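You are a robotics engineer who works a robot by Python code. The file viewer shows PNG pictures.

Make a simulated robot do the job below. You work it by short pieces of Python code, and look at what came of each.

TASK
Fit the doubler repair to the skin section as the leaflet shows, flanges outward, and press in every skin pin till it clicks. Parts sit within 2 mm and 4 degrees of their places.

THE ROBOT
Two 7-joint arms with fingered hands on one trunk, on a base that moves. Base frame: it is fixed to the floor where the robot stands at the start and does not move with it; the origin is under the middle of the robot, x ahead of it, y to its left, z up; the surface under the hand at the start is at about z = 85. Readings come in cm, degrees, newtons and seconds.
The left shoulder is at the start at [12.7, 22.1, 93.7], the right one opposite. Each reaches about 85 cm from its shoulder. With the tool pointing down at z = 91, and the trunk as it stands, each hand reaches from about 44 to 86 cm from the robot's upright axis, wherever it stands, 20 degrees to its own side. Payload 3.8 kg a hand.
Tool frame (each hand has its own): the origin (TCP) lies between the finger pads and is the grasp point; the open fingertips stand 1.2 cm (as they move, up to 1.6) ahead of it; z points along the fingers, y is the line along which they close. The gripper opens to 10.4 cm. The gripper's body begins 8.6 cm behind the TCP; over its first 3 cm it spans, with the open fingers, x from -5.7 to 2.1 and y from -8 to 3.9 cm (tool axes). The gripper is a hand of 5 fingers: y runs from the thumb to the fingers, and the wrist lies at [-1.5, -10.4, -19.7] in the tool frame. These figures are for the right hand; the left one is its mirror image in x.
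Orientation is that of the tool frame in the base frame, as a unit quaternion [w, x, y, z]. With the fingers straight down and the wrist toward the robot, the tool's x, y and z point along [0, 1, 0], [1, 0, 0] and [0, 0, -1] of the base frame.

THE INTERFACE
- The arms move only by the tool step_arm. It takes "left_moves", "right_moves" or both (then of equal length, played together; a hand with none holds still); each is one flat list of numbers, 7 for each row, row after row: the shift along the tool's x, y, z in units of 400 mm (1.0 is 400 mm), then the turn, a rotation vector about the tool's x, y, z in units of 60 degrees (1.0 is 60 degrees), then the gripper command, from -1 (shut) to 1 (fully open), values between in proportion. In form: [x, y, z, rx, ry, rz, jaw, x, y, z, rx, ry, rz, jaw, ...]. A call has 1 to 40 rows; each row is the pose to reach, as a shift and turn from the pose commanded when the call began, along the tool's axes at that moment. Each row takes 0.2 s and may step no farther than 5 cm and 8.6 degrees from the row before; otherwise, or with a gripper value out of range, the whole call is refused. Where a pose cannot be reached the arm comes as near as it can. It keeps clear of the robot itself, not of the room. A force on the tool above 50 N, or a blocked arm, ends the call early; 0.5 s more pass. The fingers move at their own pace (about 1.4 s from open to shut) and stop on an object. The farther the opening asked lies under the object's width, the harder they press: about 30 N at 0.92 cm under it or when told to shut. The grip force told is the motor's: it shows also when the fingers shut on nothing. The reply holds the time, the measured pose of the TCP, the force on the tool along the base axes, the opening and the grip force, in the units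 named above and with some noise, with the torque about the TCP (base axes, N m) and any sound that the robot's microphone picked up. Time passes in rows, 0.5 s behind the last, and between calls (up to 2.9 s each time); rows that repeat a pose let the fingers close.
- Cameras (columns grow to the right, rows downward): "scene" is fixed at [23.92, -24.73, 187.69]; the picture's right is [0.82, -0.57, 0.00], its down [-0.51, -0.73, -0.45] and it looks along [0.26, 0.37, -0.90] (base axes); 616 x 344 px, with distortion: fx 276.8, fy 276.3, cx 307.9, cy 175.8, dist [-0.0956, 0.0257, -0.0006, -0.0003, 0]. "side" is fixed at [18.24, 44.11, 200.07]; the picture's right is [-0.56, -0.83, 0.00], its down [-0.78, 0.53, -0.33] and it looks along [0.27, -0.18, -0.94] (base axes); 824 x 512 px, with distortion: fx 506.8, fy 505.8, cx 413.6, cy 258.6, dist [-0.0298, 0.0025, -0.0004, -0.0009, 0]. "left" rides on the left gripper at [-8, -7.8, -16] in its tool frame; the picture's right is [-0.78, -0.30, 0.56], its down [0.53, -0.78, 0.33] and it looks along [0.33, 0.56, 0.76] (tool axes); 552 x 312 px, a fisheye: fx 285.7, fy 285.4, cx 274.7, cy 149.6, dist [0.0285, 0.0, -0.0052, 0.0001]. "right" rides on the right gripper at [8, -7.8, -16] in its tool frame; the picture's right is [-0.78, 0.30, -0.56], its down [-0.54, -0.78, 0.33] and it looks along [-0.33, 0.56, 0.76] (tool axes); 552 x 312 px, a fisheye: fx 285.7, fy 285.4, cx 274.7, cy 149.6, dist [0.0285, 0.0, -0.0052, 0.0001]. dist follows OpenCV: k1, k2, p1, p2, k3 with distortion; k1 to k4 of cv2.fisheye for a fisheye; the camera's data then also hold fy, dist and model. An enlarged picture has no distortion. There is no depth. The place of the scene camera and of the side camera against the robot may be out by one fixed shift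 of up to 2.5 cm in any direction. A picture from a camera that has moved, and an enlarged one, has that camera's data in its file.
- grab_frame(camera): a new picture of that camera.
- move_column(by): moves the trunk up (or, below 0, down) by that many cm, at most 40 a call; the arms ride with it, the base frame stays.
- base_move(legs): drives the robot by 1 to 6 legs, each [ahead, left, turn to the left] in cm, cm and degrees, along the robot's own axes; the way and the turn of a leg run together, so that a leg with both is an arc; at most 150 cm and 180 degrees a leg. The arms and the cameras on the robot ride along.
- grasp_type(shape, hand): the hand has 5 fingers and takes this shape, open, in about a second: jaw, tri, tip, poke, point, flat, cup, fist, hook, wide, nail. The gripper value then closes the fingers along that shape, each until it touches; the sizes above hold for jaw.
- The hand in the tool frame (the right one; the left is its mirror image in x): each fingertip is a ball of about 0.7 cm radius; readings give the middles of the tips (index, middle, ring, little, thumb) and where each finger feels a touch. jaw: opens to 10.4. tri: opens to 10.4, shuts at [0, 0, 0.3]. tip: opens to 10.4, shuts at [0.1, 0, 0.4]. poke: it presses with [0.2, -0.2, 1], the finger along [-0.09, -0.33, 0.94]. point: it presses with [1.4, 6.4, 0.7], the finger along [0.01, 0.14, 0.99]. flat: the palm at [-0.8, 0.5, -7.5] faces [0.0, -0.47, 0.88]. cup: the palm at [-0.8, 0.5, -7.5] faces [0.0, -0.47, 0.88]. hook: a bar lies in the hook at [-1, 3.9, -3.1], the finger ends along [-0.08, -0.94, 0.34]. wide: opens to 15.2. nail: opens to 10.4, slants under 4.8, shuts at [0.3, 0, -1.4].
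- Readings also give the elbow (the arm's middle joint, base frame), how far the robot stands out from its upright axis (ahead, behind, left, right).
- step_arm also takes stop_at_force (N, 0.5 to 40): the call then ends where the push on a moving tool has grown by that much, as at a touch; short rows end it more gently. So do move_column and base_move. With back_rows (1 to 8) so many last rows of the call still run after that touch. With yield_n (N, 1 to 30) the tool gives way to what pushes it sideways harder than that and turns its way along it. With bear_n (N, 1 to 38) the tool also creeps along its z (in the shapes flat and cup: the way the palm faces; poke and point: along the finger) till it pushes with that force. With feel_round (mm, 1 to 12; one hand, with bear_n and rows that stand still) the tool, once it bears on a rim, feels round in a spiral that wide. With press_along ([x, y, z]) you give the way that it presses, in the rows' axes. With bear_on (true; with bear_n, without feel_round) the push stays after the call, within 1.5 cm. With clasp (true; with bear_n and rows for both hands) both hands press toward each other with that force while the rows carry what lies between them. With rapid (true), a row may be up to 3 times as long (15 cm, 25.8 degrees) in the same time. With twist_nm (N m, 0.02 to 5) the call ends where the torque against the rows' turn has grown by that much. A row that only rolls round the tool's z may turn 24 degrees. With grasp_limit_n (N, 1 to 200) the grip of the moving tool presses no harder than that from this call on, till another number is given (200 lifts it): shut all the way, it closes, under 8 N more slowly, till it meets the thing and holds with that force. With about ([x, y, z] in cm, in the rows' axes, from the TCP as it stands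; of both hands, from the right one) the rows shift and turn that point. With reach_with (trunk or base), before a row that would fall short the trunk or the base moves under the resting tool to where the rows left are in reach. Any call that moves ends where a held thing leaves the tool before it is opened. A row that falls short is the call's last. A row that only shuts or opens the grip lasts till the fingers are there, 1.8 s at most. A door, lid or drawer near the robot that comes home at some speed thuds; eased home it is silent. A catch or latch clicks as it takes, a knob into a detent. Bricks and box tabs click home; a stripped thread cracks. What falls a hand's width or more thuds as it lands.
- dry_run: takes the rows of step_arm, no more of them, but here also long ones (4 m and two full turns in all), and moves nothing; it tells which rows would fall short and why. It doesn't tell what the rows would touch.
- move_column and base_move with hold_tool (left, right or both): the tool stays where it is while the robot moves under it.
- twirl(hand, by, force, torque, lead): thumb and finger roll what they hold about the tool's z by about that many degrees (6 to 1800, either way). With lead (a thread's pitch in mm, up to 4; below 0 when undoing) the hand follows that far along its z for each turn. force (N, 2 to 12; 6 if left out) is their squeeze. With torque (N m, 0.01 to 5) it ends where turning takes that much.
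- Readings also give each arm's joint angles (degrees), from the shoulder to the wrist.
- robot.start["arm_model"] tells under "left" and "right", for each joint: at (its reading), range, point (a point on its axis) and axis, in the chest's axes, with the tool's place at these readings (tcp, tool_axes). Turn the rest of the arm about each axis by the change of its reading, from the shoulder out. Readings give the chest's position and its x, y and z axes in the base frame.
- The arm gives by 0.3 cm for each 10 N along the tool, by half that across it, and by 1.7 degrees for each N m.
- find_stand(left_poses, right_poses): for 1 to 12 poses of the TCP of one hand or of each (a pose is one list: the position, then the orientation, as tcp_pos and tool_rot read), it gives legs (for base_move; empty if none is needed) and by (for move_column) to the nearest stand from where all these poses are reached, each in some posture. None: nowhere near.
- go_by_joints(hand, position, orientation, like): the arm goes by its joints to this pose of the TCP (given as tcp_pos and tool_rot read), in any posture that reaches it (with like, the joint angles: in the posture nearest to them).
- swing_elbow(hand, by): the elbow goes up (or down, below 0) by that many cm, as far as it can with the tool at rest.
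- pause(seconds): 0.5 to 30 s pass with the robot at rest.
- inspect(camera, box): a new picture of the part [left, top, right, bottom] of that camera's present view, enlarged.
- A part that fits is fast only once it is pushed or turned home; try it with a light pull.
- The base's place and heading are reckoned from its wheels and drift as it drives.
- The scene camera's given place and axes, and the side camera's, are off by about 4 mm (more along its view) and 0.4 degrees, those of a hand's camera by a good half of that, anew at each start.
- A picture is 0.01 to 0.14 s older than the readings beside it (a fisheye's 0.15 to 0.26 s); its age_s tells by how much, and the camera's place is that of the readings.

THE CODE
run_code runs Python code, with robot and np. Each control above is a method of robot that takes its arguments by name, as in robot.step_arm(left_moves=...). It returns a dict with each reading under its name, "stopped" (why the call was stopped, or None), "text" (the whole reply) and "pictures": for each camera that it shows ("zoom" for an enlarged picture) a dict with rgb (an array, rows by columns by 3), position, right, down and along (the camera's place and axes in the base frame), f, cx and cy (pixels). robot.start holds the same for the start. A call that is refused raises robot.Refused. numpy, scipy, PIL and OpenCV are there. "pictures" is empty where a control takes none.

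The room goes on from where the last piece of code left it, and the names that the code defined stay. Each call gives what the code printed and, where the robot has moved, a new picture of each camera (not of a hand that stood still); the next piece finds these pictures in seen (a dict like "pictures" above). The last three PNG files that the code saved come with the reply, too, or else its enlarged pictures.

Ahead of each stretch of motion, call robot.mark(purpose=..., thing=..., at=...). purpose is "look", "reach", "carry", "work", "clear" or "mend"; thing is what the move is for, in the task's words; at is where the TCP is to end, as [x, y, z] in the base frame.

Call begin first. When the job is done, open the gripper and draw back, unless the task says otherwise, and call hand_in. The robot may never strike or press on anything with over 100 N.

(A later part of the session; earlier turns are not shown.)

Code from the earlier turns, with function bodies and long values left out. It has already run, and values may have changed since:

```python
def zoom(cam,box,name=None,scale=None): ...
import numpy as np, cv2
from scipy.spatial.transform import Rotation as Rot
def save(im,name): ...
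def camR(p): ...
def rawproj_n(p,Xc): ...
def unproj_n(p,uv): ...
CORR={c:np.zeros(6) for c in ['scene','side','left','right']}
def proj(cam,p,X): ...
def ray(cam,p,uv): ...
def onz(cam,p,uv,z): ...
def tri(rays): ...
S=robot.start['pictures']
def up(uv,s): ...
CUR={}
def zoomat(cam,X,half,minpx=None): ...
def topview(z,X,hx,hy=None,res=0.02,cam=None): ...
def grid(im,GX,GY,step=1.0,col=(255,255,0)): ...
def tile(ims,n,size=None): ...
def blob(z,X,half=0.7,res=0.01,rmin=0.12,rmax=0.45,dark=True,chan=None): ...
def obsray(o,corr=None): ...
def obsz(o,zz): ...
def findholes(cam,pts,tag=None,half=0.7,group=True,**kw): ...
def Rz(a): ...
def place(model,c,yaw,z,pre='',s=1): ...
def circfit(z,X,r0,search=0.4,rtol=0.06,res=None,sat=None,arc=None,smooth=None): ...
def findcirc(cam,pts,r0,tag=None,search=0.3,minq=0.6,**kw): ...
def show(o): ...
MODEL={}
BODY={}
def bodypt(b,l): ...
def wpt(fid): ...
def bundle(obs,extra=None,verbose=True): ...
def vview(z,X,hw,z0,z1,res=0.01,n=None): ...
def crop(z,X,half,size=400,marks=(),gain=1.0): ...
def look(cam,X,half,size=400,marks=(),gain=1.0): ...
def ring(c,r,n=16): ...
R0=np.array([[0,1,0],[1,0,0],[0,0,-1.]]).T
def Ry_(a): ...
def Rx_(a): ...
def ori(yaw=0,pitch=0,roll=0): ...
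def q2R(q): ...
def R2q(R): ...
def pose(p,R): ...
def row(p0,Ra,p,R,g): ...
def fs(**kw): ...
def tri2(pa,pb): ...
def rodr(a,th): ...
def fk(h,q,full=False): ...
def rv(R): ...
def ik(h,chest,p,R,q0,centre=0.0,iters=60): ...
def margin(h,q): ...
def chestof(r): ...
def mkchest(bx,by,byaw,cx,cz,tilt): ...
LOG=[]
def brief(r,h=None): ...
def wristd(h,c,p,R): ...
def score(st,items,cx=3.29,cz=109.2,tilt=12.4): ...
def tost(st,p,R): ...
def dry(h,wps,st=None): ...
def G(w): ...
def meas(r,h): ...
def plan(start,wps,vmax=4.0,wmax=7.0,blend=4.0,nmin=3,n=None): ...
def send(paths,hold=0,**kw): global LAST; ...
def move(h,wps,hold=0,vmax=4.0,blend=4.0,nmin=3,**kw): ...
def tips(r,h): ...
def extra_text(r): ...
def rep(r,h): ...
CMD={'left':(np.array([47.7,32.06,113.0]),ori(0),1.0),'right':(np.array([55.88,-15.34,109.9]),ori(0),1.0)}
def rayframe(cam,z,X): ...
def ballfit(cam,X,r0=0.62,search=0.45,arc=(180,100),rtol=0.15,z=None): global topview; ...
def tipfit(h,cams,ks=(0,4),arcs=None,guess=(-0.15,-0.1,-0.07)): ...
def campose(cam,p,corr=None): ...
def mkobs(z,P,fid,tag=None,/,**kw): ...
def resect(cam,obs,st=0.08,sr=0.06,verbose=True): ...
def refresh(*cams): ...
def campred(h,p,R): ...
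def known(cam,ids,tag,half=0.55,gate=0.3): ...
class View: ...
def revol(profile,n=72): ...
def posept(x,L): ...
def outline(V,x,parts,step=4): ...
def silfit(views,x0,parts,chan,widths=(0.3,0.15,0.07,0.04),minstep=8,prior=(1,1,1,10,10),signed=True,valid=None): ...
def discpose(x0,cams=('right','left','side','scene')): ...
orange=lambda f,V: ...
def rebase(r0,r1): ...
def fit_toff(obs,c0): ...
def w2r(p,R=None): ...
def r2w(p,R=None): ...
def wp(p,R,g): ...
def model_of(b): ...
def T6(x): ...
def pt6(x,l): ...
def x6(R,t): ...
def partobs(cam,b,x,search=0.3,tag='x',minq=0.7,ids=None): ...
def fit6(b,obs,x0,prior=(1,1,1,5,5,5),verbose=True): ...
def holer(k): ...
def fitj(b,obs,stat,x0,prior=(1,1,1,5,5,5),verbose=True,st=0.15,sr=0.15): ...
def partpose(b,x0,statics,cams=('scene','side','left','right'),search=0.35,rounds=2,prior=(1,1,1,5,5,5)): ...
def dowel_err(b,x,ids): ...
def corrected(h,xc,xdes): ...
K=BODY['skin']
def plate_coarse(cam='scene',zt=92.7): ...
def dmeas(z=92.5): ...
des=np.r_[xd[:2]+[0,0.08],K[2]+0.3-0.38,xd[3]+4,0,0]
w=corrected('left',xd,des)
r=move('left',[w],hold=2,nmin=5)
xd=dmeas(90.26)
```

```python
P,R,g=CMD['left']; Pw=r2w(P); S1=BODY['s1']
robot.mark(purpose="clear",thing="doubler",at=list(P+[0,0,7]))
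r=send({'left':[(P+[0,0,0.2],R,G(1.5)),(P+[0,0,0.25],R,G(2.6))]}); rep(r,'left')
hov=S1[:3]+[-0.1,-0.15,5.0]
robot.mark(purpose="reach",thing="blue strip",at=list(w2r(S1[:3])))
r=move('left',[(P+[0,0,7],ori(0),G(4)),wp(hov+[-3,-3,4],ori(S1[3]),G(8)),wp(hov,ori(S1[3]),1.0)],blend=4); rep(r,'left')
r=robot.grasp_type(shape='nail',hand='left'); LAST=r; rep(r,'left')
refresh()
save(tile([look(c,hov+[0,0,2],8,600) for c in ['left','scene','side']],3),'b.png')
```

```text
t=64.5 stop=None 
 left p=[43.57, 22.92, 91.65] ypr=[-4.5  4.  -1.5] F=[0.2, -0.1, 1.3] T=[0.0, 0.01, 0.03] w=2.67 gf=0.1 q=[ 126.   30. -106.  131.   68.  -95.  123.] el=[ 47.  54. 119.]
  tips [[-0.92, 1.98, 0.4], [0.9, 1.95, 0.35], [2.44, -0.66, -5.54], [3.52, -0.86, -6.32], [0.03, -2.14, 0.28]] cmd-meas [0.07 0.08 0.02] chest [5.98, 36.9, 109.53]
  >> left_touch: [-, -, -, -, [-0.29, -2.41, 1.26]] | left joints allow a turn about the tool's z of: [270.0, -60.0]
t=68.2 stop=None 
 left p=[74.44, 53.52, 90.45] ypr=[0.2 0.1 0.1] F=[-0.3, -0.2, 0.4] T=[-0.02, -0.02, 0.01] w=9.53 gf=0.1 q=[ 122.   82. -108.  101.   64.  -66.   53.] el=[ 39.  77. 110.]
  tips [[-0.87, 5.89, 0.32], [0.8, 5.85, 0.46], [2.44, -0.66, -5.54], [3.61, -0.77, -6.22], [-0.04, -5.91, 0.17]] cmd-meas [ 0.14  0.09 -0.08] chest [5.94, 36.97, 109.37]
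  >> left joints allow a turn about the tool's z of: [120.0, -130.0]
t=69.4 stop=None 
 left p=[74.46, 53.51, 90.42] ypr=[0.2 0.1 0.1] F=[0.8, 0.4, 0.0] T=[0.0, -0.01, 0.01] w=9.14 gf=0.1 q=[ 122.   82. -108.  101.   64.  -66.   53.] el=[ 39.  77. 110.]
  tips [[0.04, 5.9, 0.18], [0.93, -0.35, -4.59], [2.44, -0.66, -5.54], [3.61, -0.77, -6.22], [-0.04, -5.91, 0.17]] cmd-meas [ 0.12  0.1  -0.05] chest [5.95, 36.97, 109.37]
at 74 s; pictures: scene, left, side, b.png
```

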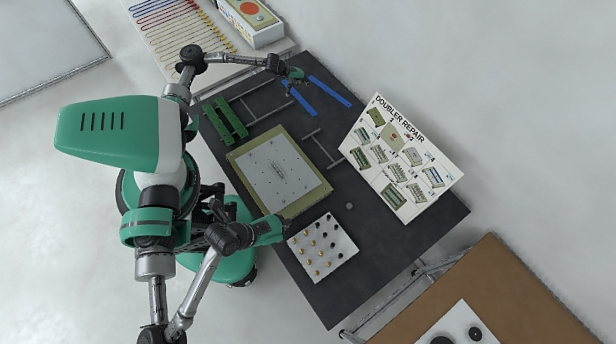

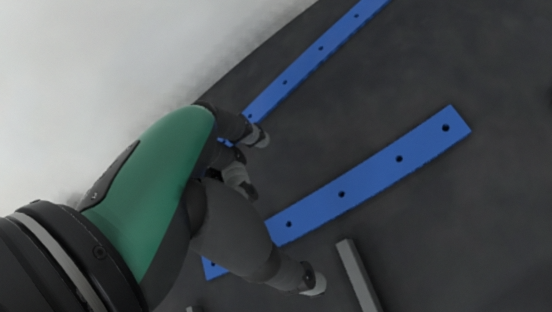

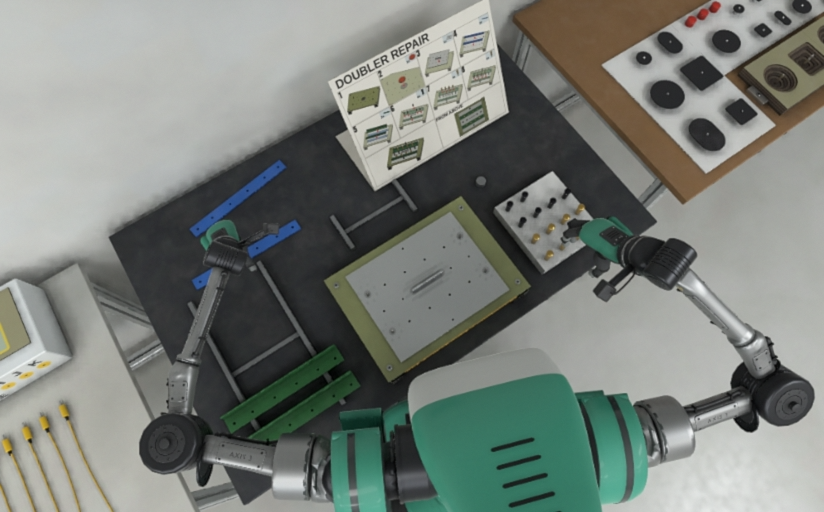

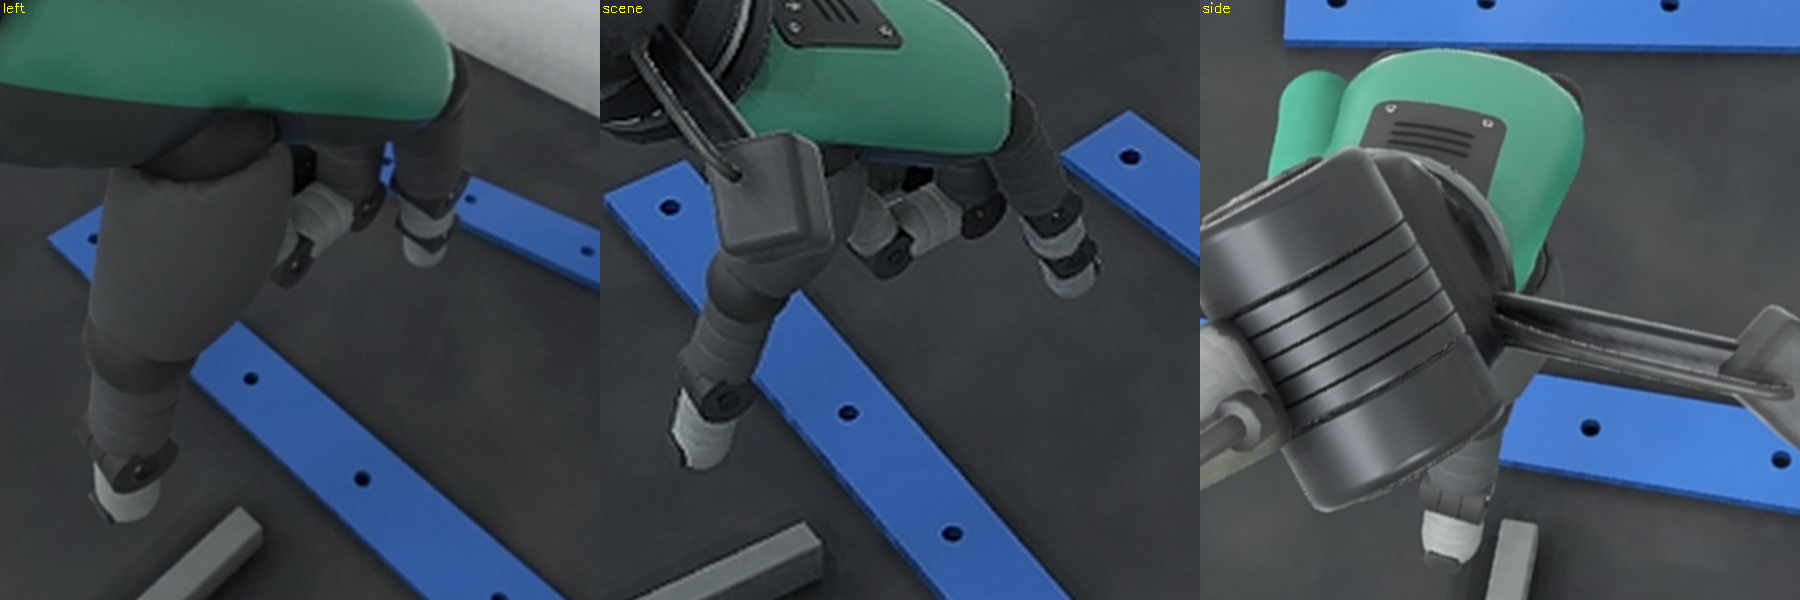

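```python
BODY['d']=np.r_[K[:2],K[2]+0.3,K[3]]
o,i=known('left',[k for k in MODEL if k[:2] in('s1','s2')],'t8',half=0.7,gate=0.45); resect('left',o,st=0.2,sr=0.1)
# true TCP from the hand camera
MOUNT={}
for h in('left','right'):
    MOUNT[h]=(np.array([-8. if h=='left' else 8.,-7.8,-16.]),meas(robot.start,h)[1].T@camR(S[h]))
offs=[]
for rr in LOG+[robot.start]:
    for h in('left','right'):
        if h in rr['pictures']:
            p,R=meas(rr,h); pc=rr['pictures'][h]; offs.append((h,(pc['position']-p)@R,R.T@camR(pc)))
for h in MOUNT:
    a=np.array([o[1] for o in offs if o[0]==h]); Rm=Rot.from_matrix(np.array([o[2] for o in offs if o[0]==h])); print(h,len(a),a.mean(0),a.std(0),np.degrees((Rm.mean().inv()*Rm).magnitude()).mean())
    MOUNT[h]=(a.mean(0),Rm.mean().as_matrix())
def truetcp(h):
    t,R=campose(h,CUR[h]); c=CORR[h]; Rn=R@Rot.from_rotvec(c[3:]).as_matrix().T; tn=t-Rn@c[:3]
    Rt=Rn@MOUNT[h][1].T; return tn-Rt@MOUNT[h][0],Rt
def ypr(R): return Rot.from_matrix(R@R0.T).as_euler('ZYX',degrees=True)*[1,-1,1]
p,R=truetcp('left'); print('true',p,ypr(R),'cmd',r2w(CMD['left'][0]))
z=zoomat('left',[72,52.5,86.4],[4,4,0.1]); im,GX,GY=topview(z,[72,52.5,86.37],4,4,0.0125); i1=grid(im,GX,GY,1)
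z=zoomat('scene',[72,52.5,86.4],[4,4,0.1],minpx=56); im,GX,GY=topview(z,[72,52.5,86.37],4,4,0.0125); i2=grid(im,GX,GY,1)
save(tile([i1,i2],2),'a.png'); print(BODY['s1'])
```

```text
resect left 8 dt(world) [ 0.078  0.313 -0.046] dr [-0.036 -0.022  0.015] res med 0.003 max 0.006
left 1 [ -7.892  -7.778 -16.06 ] [0. 0. 0.] 2.2035529218183433e-14
right 1 [  7.97   -7.875 -15.858] [0. 0. 0.] 1.390924600990409e-14
true [74.775 53.394 90.432] [-0.091  0.171  0.031] cmd [74.827 53.248 90.37 ]
[74.927 53.398 85.37   0.076]
at 82 s; pictures: a.png
```

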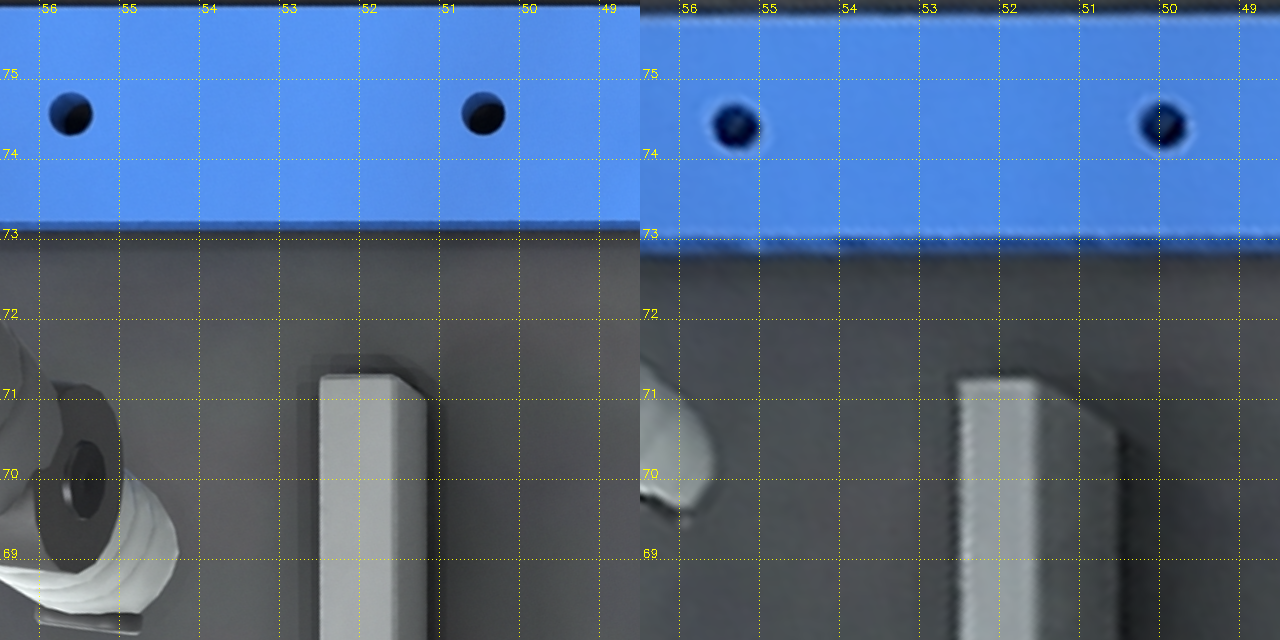

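```python
for h in MOUNT: MOUNT[h]=(np.array([-8. if h=='left' else 8.,-7.8,-16.]),MOUNT[h][1])
p,R=truetcp('left'); print('true',p,'cmd',r2w(CMD['left'][0]))
tgt=S1[:3]+[0.0,0.25,2.0]
robot.mark(purpose="reach",thing="blue strip",at=list(w2r(S1[:3])))
P0=CMD['left'][0]; w=wp(tgt,ori(S1[3]),G(3.8))
r=send({'left':plan(CMD['left'],[(P0+[0.05,0.2,-0.6],w[1],G(3.8)),w],n=5)},hold=1); rep(r,'left')
refresh()
o,i=known('left',[k for k in MODEL if k[:2] in('s1','s2')],'t9',half=0.7,gate=0.45); resect('left',o,st=0.2,sr=0.1)
p,R=truetcp('left'); print('true',p,ypr(R),'cmd',r2w(CMD['left'][0]))
T=np.array(LAST['left_fingertips'])@R.T+p; print(T[[0,4]])
save(tile([look(c,p,5,600,marks=[T[[0,4]]],gain=1.3) for c in ['left','scene','side']],3),'b.png')
```

```text
true [74.797 53.501 90.492] cmd [74.827 53.248 90.37 ]
t=84.1 stop=None 
 left p=[74.54, 53.91, 87.47] ypr=[0.2 0.1 0.1] F=[-0.2, 0.5, 0.4] T=[-0.02, -0.04, 0.01] w=3.65 gf=0.1 q=[ 118.   83. -110.  100.   62.  -62.   54.] el=[ 39.  77. 109.]
  tips [[-0.28, 2.02, -1.63], [0.92, -0.36, -4.89], [2.52, -0.69, -5.72], [3.59, -0.77, -6.21], [-0.18, -2.19, -1.8]] cmd-meas [ 0.14  0.1  -0.1 ] chest [5.96, 36.97, 109.37]
  >> left joints allow a turn about the tool's z of: [120.0, -130.0]
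resect left 8 dt(world) [ 0.01   0.25  -0.033] dr [-0.087 -0.033  0.013] res med 0.005 max 0.007
true [74.918 53.935 87.472] [-0.058  0.144  0.041] cmd [74.927 53.648 87.37 ]
[[76.934 53.652 89.107]
 [72.723 53.756 89.266]]
at 84 s; pictures: scene, left, side, b.png
```

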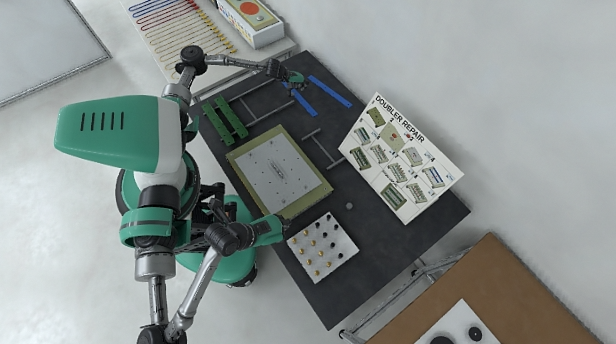

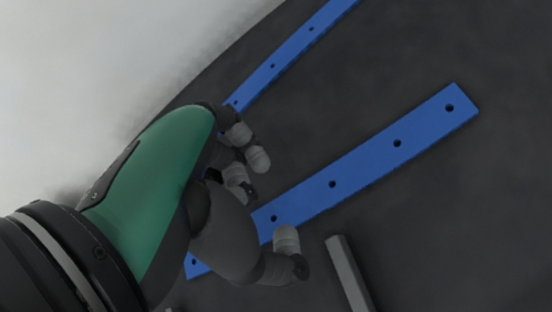

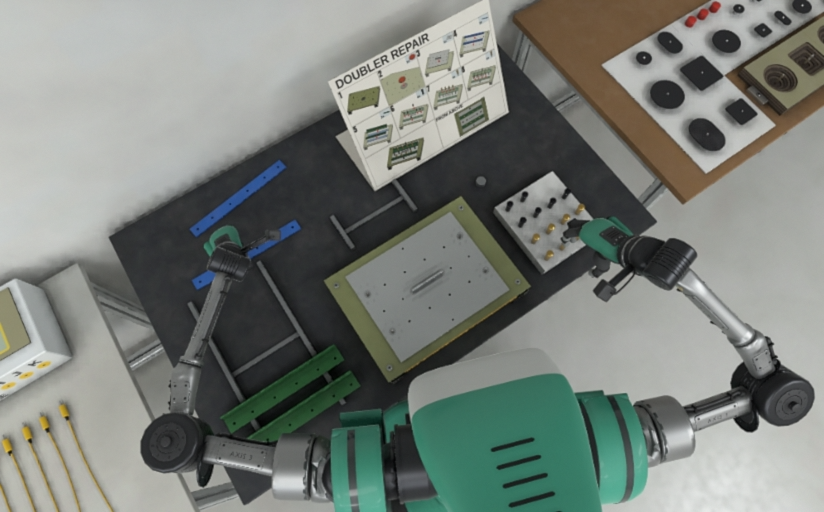

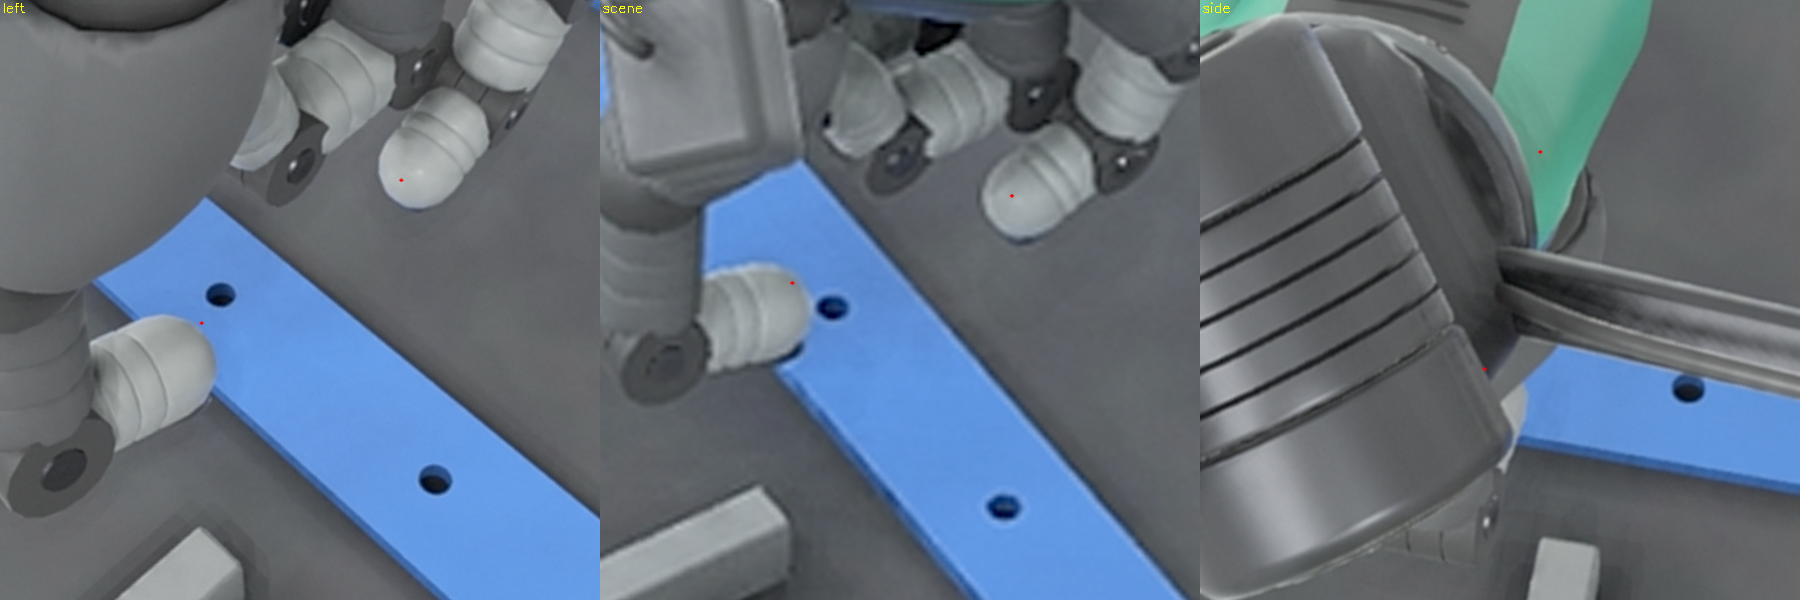

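```python
def cropray(cam,X,half,size,uv):
    t,d,u,v=rayframe(cam,CUR[cam],X); P=np.array(X)+((uv[0]+.5)/size*2*half-half)*u+((uv[1]+.5)/size*2*half-half)*v
    return t,(P-t)/np.linalg.norm(P-t)
print('thumb IP cap',tri([cropray('left',p,5,600,(64,470)),cropray('scene',p,5,600,(65,362))]))
print('thumb ball',tri([cropray('left',p,5,600,(166,365)),cropray('scene',p,5,600,(163,311))]))
print('index ball',tri([cropray('left',p,5,600,(420,168)),cropray('scene',p,5,600,(424,198))]))
print('index DIP cap',tri([cropray('left',p,5,600,(513,114)),cropray('scene',p,5,600,(525,165))]))
refresh()
o,i=known('left',[k for k in MODEL if k[:2] in('s1','s2')],'t9',half=0.7,gate=0.45); resect('left',o,st=0.2,sr=0.1)
C=np.array([71.5,53.6,89.5])
save(tile([look(c,C,3.5,600,gain=1.3) for c in ['left','scene','side']],3),'b.png')
```

```text
thumb IP cap (array([69.745, 52.942, 89.813]), [0.06625738460791922, 0.06625738460792814])
thumb ball (array([72.004, 53.629, 89.093]), [0.07193045324372431, 0.07193045324375873])
index ball (array([77.058, 53.402, 89.337]), [0.1063663597703773, 0.10636635977037441])
index DIP cap (array([78.704, 52.9  , 89.698]), [0.1289257790606106, 0.12892577906063285])
resect left 8 dt(world) [ 0.01   0.25  -0.034] dr [-0.086 -0.033  0.013] res med 0.005 max 0.007
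at 84 s; pictures: b.png
```

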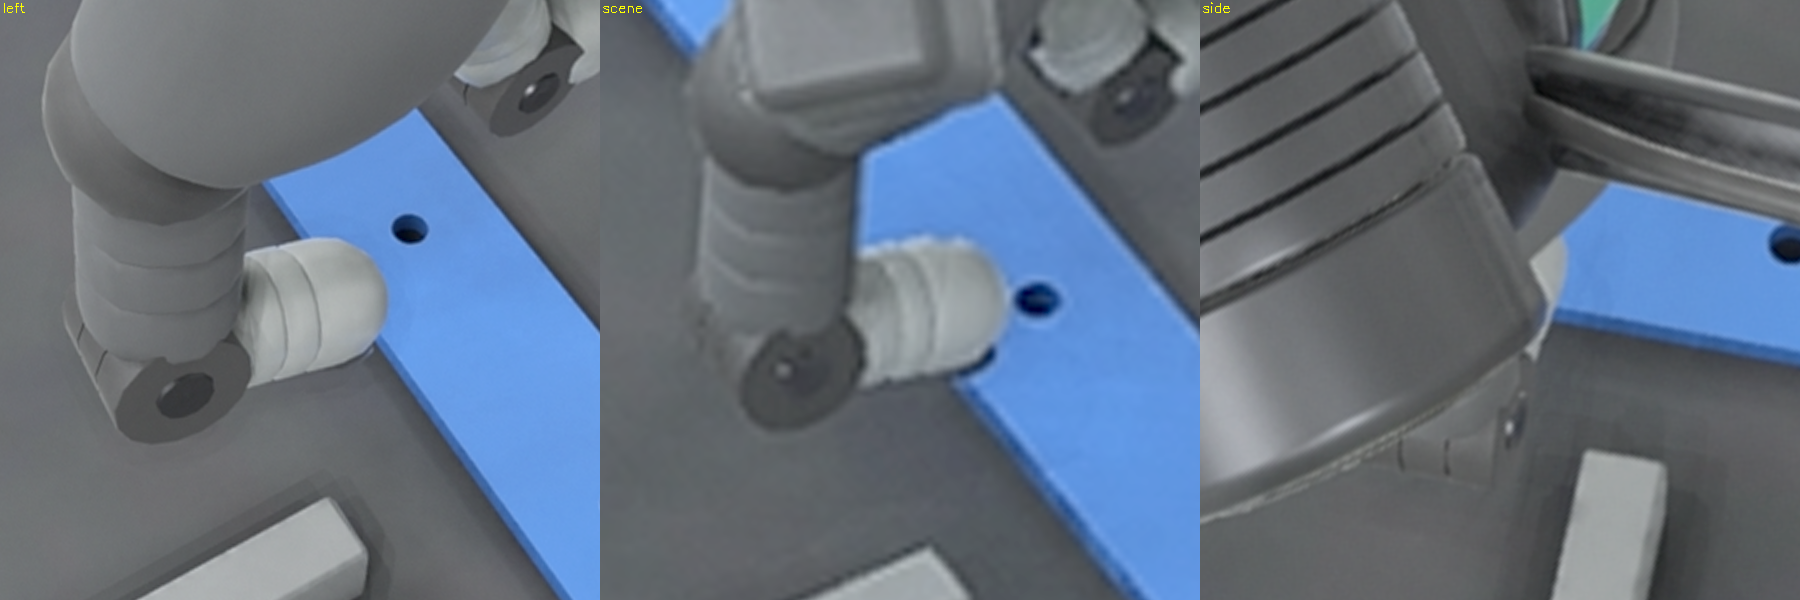

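```python
P,R,g=CMD['left']; P=P+[0.25,-0.05,-2.75]
robot.mark(purpose="reach",thing="blue strip",at=list(P-[0,0,0.7]))
r=move('left',[(P,R,g)],hold=1,nmin=3); rep(r,'left')
refresh()
o,i=known('left',[k for k in MODEL if k[:2] in('s1','s2')],'t9',half=0.7,gate=0.45); resect('left',o,st=0.2,sr=0.1)
p,R=truetcp('left'); print('true',p,ypr(R),'cmd',r2w(CMD['left'][0]))
T=np.array(LAST['left_fingertips'])@R.T+p; print(T[[0,4]])
C=S1[:3]+[0,0,0.5]
save(tile([look(c,C,4.5,700,marks=[T[[0,4]]],gain=1.3) for c in ['left','scene']],3),'b.png')
```

```text
t=85.1 stop=None 
 left p=[74.83, 53.8, 84.38] ypr=[0.2 0.1 0.1] F=[0.0, -0.2, 0.0] T=[-0.03, 0.0, 0.01] w=3.68 gf=0.2 q=[ 117.   81. -114.   99.   60.  -57.   57.] el=[ 40.  76. 110.]
  tips [[-0.13, 2.63, -1.3], [0.92, -0.39, -4.66], [2.51, -0.69, -5.45], [3.55, -0.79, -6.12], [-0.11, -2.66, -1.42]] cmd-meas [0.1  0.16 0.24] chest [5.83, 37.04, 109.61]
  >> left joints allow a turn about the tool's z of: [120.0, -130.0]
resect left 2 dt(world) [0.018 0.36  0.236] dr [ 0.017 -0.009  0.016] res med 0.004 max 0.005
true [75.182 53.787 84.68 ] [-0.181  0.183  0.074] cmd [75.177 53.597 84.62 ]
[[77.808 53.647 85.988]
 [72.517 53.684 86.092]]
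at 85 s; pictures: scene, left, side, b.png
```

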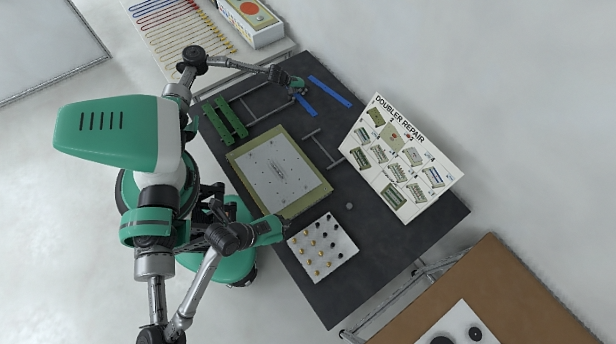

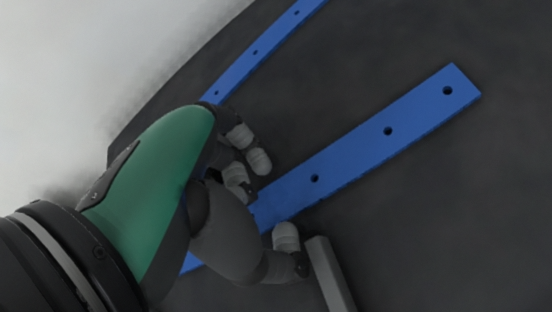

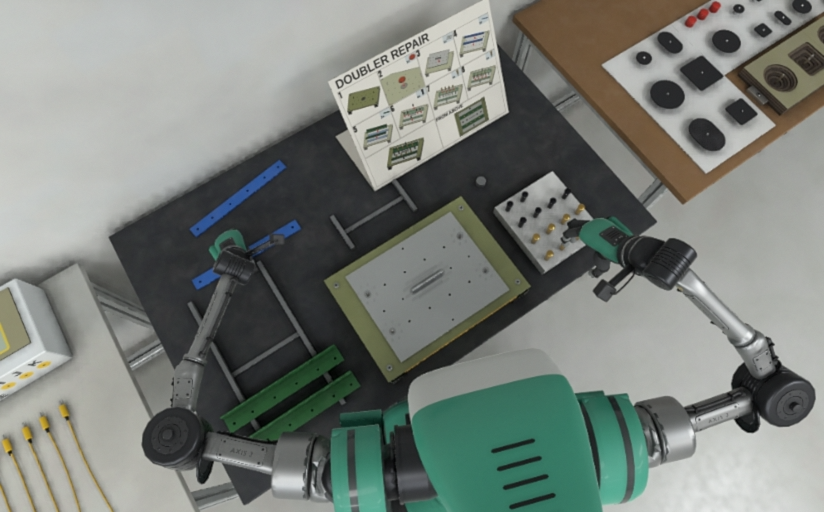

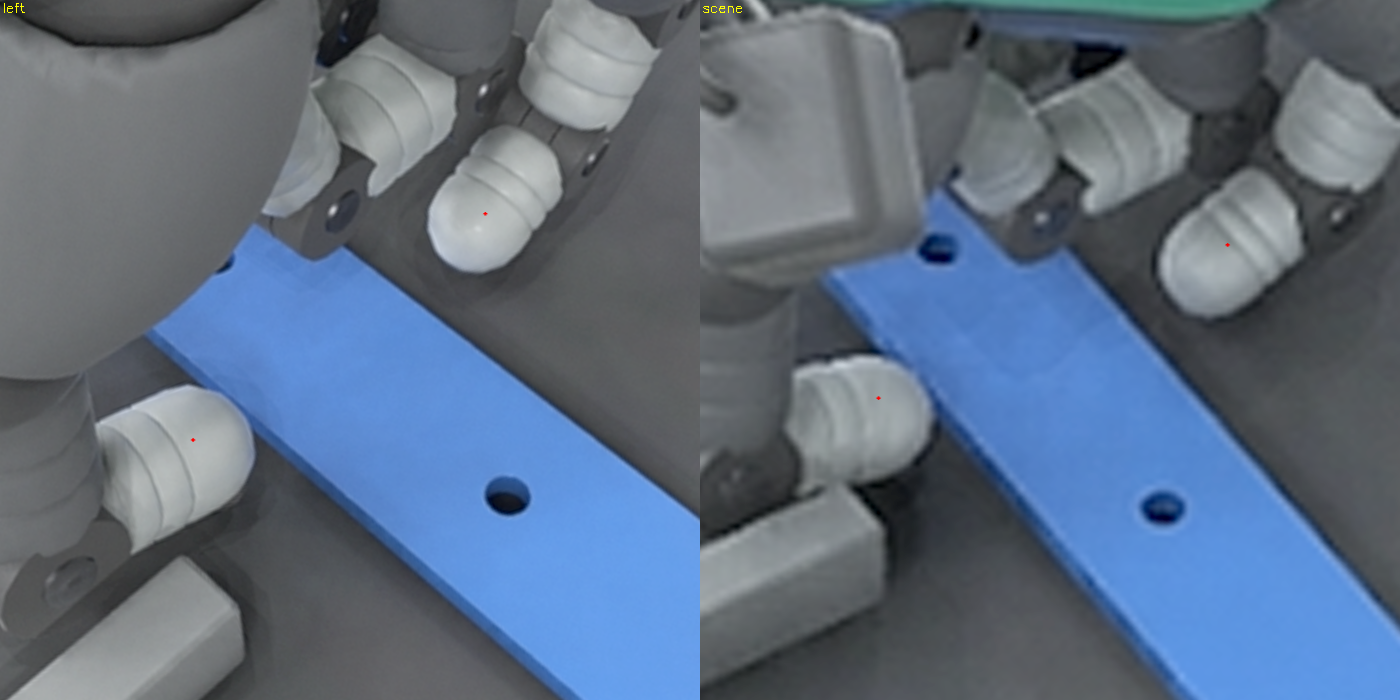

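```python
P,R,g=CMD['left']; P=P+[-0.13,-0.03,0]
robot.mark(purpose="reach",thing="blue strip",at=list(P-[0,0,0.3]))
r=send({'left':[(P,R,g)]*4},bear_n=3); rep(r,'left')
P,R,g=CMD['left']
r=send({'left':[(P,R,-1)]*2},bear_n=3,grasp_limit_n=7); rep(r,'left')
refresh()
save(tile([look(c,C,4.5,700,gain=1.3) for c in ['left','scene']],3),'b.png')
xs,ims=partpose('s1',np.r_[S1,0,0],['s2_%d'%i for i in range(6)],cams=('scene','side','left'),search=0.4,prior=(1,1,1,5,3,5))
```

```text
t=86.2 stop=None 
 left p=[74.74, 53.72, 84.44] ypr=[ 0.2  0.3 -0. ] F=[0.7, 1.1, 3.0] T=[-0.04, -0.03, 0.02] w=3.78 gf=0.1 q=[ 117.   82. -114.  100.   59.  -57.   58.] el=[ 39.  76. 109.]
  tips [[0.0, 2.57, -1.45], [0.92, -0.39, -4.66], [2.51, -0.69, -5.45], [3.55, -0.79, -6.12], [-0.11, -2.66, -1.42]] cmd-meas [0. 0. 0.] chest [5.8, 37.03, 109.61]
  >> left_mean force: [0.69, -0.22, 2.1] | left_touch: [[-0.51, 2.31, -0.62], -, -, -, -] | right_mean force: [-0.09, -0.06, 0.06] | left joints allow a turn about the tool's z of: [120.0, -130.0]
t=87.3 stop=None 
 left p=[74.7, 53.71, 84.4] ypr=[ 0.2  0.2 -0. ] F=[0.5, 1.0, 3.3] T=[0.0, 0.0, 0.03] w=2.48 gf=5.1 q=[ 117.   81. -114.  100.   59.  -57.   58.] el=[ 39.  76. 109.]
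  tips [[-0.3, 1.98, -1.46], [0.92, -0.39, -4.66], [2.51, -0.69, -5.45], [3.55, -0.79, -6.12], [-0.25, -2.08, -1.51]] cmd-meas [0. 0. 0.] chest [5.97, 36.99, 109.61]
  >> left_mean force: [-0.03, 0.22, 2.33] | left_touch: [[-0.48, 1.42, -0.86], -, -, -, [-0.2, -1.37, -1.13]] | right_mean force: [0.08, -0.09, -0.08] | left joints allow a turn about the tool's z of: [120.0, -130.0]
pose s1 [74.788 53.394 85.356  0.02   0.    -0.003] sd [0.011 0.01  0.019 0.054 3.    0.093]
    scene s1_2:0.006 s1_3:0.002 s1_4:0.007 s1_5:0.003 
    side s1_0:0.013 s1_5:0.013 
    left s1_3:0.020 s1_4:0.004 s1_5:0.005 s2_1:0.010 s2_2:0.004 s2_3:0.008 ('| view', array([0.11, 0.23, 0.1 ]), array([0.01, 0.15, 0.02]))
at 87 s; pictures: scene, left, side, b.png
```

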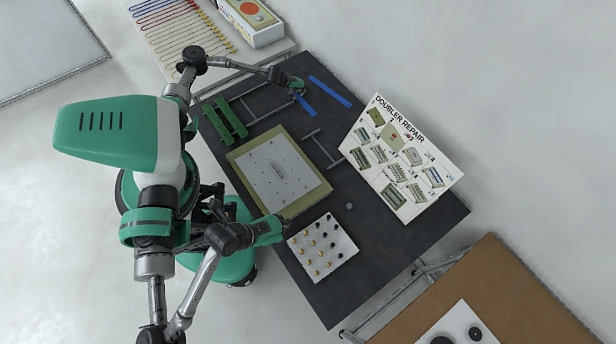

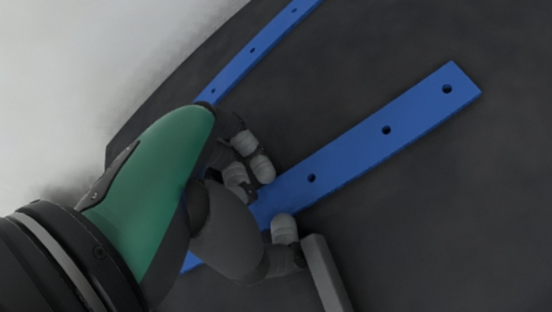

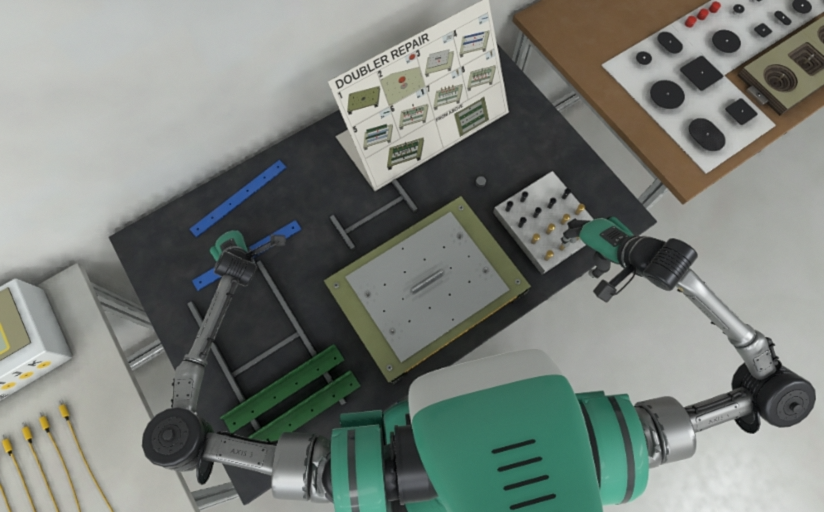

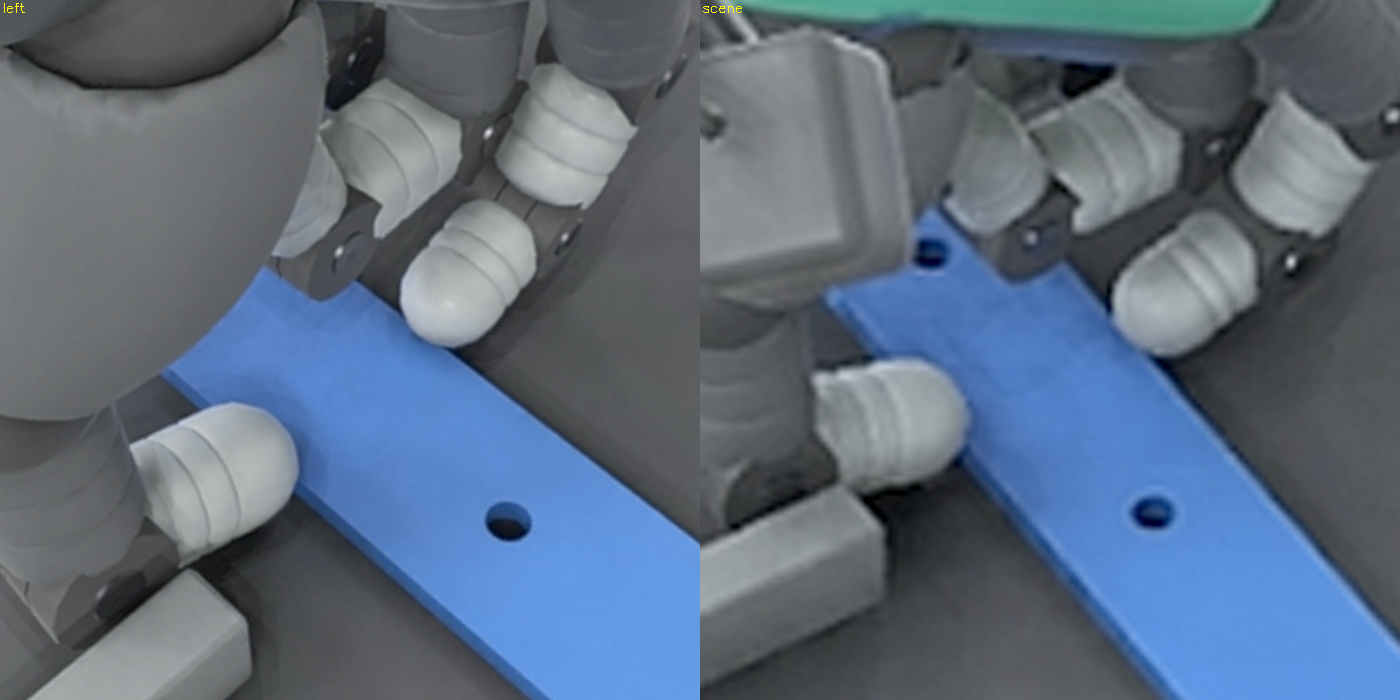

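```python
P,R,g=CMD['left']
robot.mark(purpose="carry",thing="blue strip",at=list(w2r([K[0]-5,K[1],90.5])))
r=send({'left':[(P+[0,0,z],R,-1) for z in(0.3,0.9,1.7,2.4,2.8)]},hold=1); rep(r,'left')
refresh()
save(tile([look(c,C+[0,0,2.5],4.5,700,gain=1.3) for c in ['left','scene']],3),'b.png')
ims=[]
for c in ['scene','side','left']:
    X=S1[:3]+[0,0,2.7]; z=zoomat(c,X,[4,16,0.1]); im,GX,GY=topview(z,X,4,17,0.03); ims.append(grid(im,GX,GY,2))
save(tile(ims,1),'a.png')
```

```text
t=88.9 stop=None 
 left p=[74.58, 53.84, 86.84] ypr=[ 0.   0.1 -0.1] F=[-0.8, -0.5, -0.6] T=[-0.01, -0.01, -0.03] w=2.12 gf=7.2 q=[ 119.   82. -111.  100.   61.  -60.   55.] el=[ 39.  76. 110.]
  tips [[-0.27, 1.71, -1.25], [0.89, -0.32, -5.96], [2.46, -0.52, -6.5], [3.7, -0.64, -6.99], [-0.32, -1.96, -1.53]] cmd-meas [ 0.12 -0.13  0.36] chest [5.92, 36.86, 109.57]
  >> left_touch: [[0.1, 1.31, -0.79], -, -, -, [0.09, -1.52, -0.72]] | left joints allow a turn about the tool's z of: [120.0, -130.0]
at 89 s; pictures: scene, left, side, b.png, a.png
```

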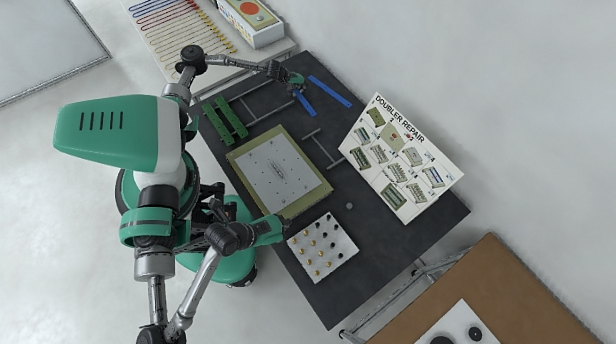

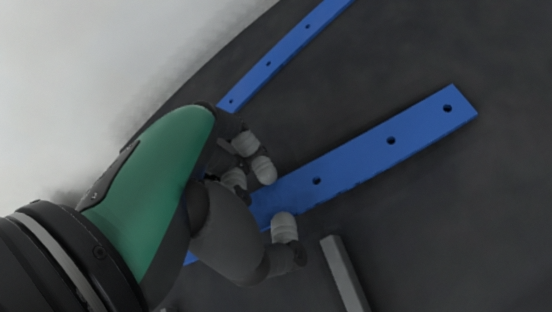

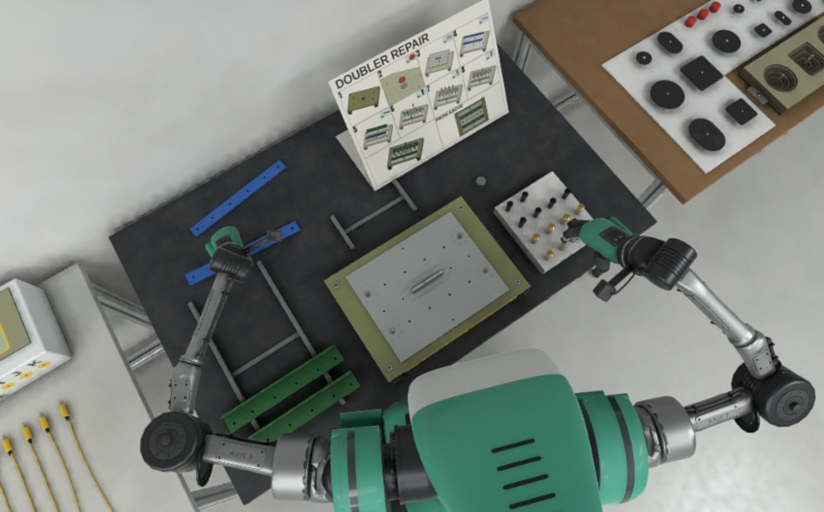

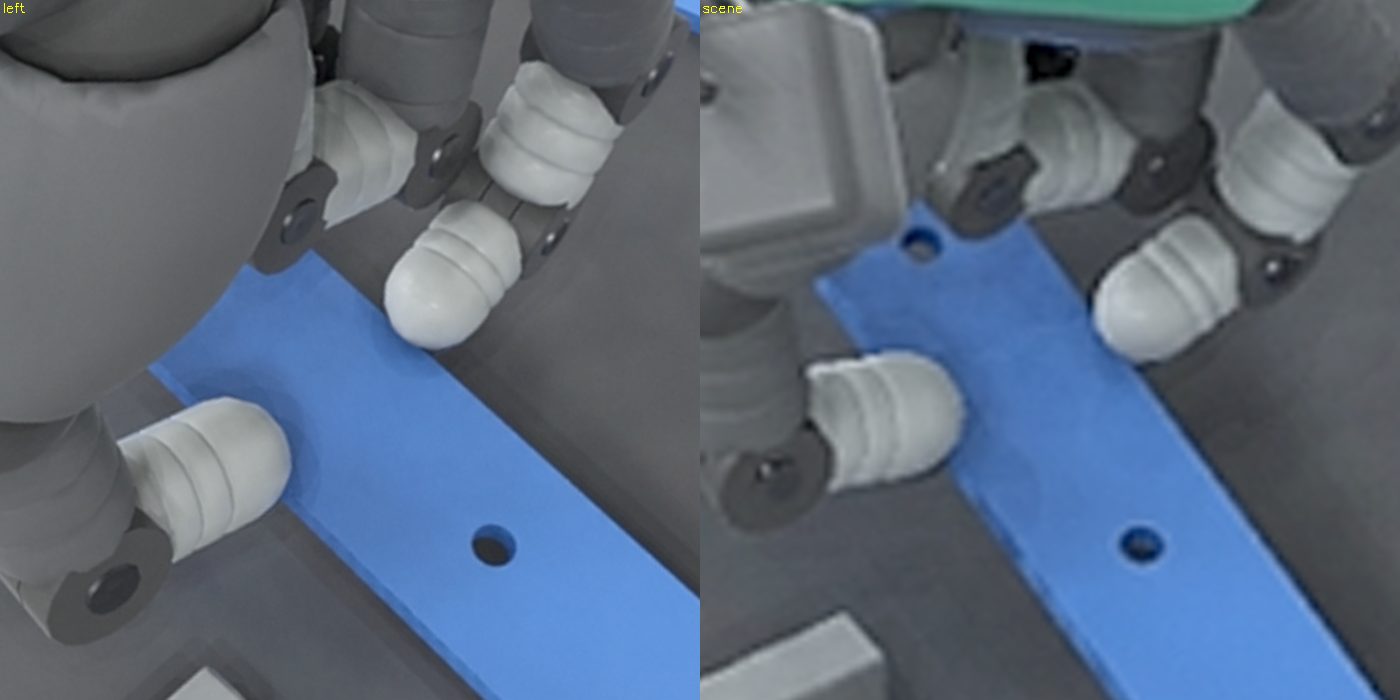

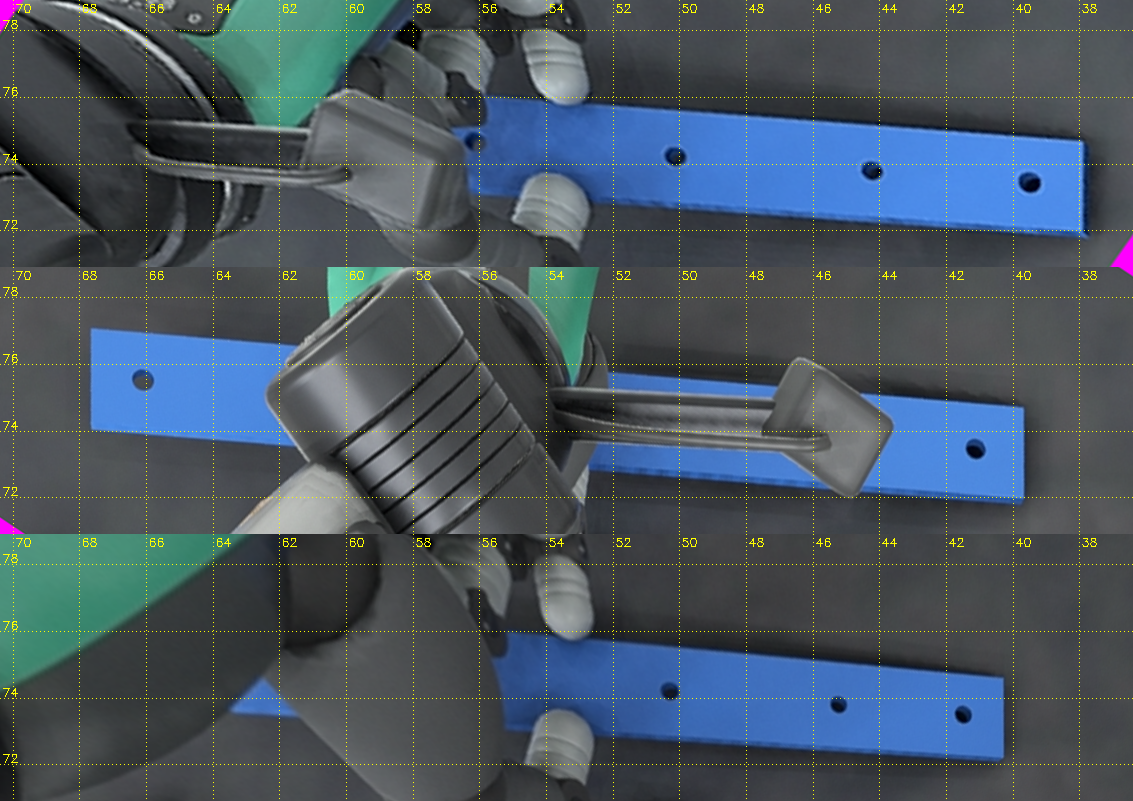

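```python
def trihole(pts,z):
    rs=[]
    for c,(x,y) in pts.items():
        t,R=campose(c,CUR[c]); d=np.array([x,y,z])-t; rs.append((t,d/np.linalg.norm(d)))
    return tri(rs)
z0=S1[2]+2.7
h5=trihole({'scene':(73.42,39.53),'side':(73.47,41.15),'left':(73.5,41.5)},z0); h3=trihole({'scene':(74.2,50.15),'left':(74.2,50.3)},z0); print(h5,h3)
xs,ims=partpose('s1',np.r_[74.75,53.4,87.75,-4.0,0,9.0],['s2_%d'%i for i in range(6)],cams=('scene','side','left'),search=0.45,rounds=3,prior=(1,1,1,5,3,5))
print(pt6(xs,[[0,-14,-0.5],[0,14,-0.5]])); save(tile(ims,6,120),'a.png')
```

```text
(array([74.493, 41.01 , 85.904]), [0.036840441319631156, 0.11562127207961766, 0.08668508478971404]) (array([74.364, 50.406, 87.737]), [0.0019552618366976415, 0.0019552618367023092])
pose s1 [74.64  53.415 87.714 -0.081 -0.247  9.653] sd [0.024 0.014 0.046 0.523 2.985 0.249]
    scene s1_3:0.045 s1_4:0.016 s1_5:0.007 
    side s1_0:0.003 s1_5:0.021 
    left s1_3:0.003 s1_4:0.005 s1_5:0.000 s2_1:0.003 s2_2:0.002 s2_3:0.001 ('| view', array([ 0.1 ,  0.21, -0.  ]), array([-0.01,  0.01,  0.11]))
[[74.633 39.697 84.874]
 [74.651 67.301 89.569]]
at 89 s; pictures: a.png
```

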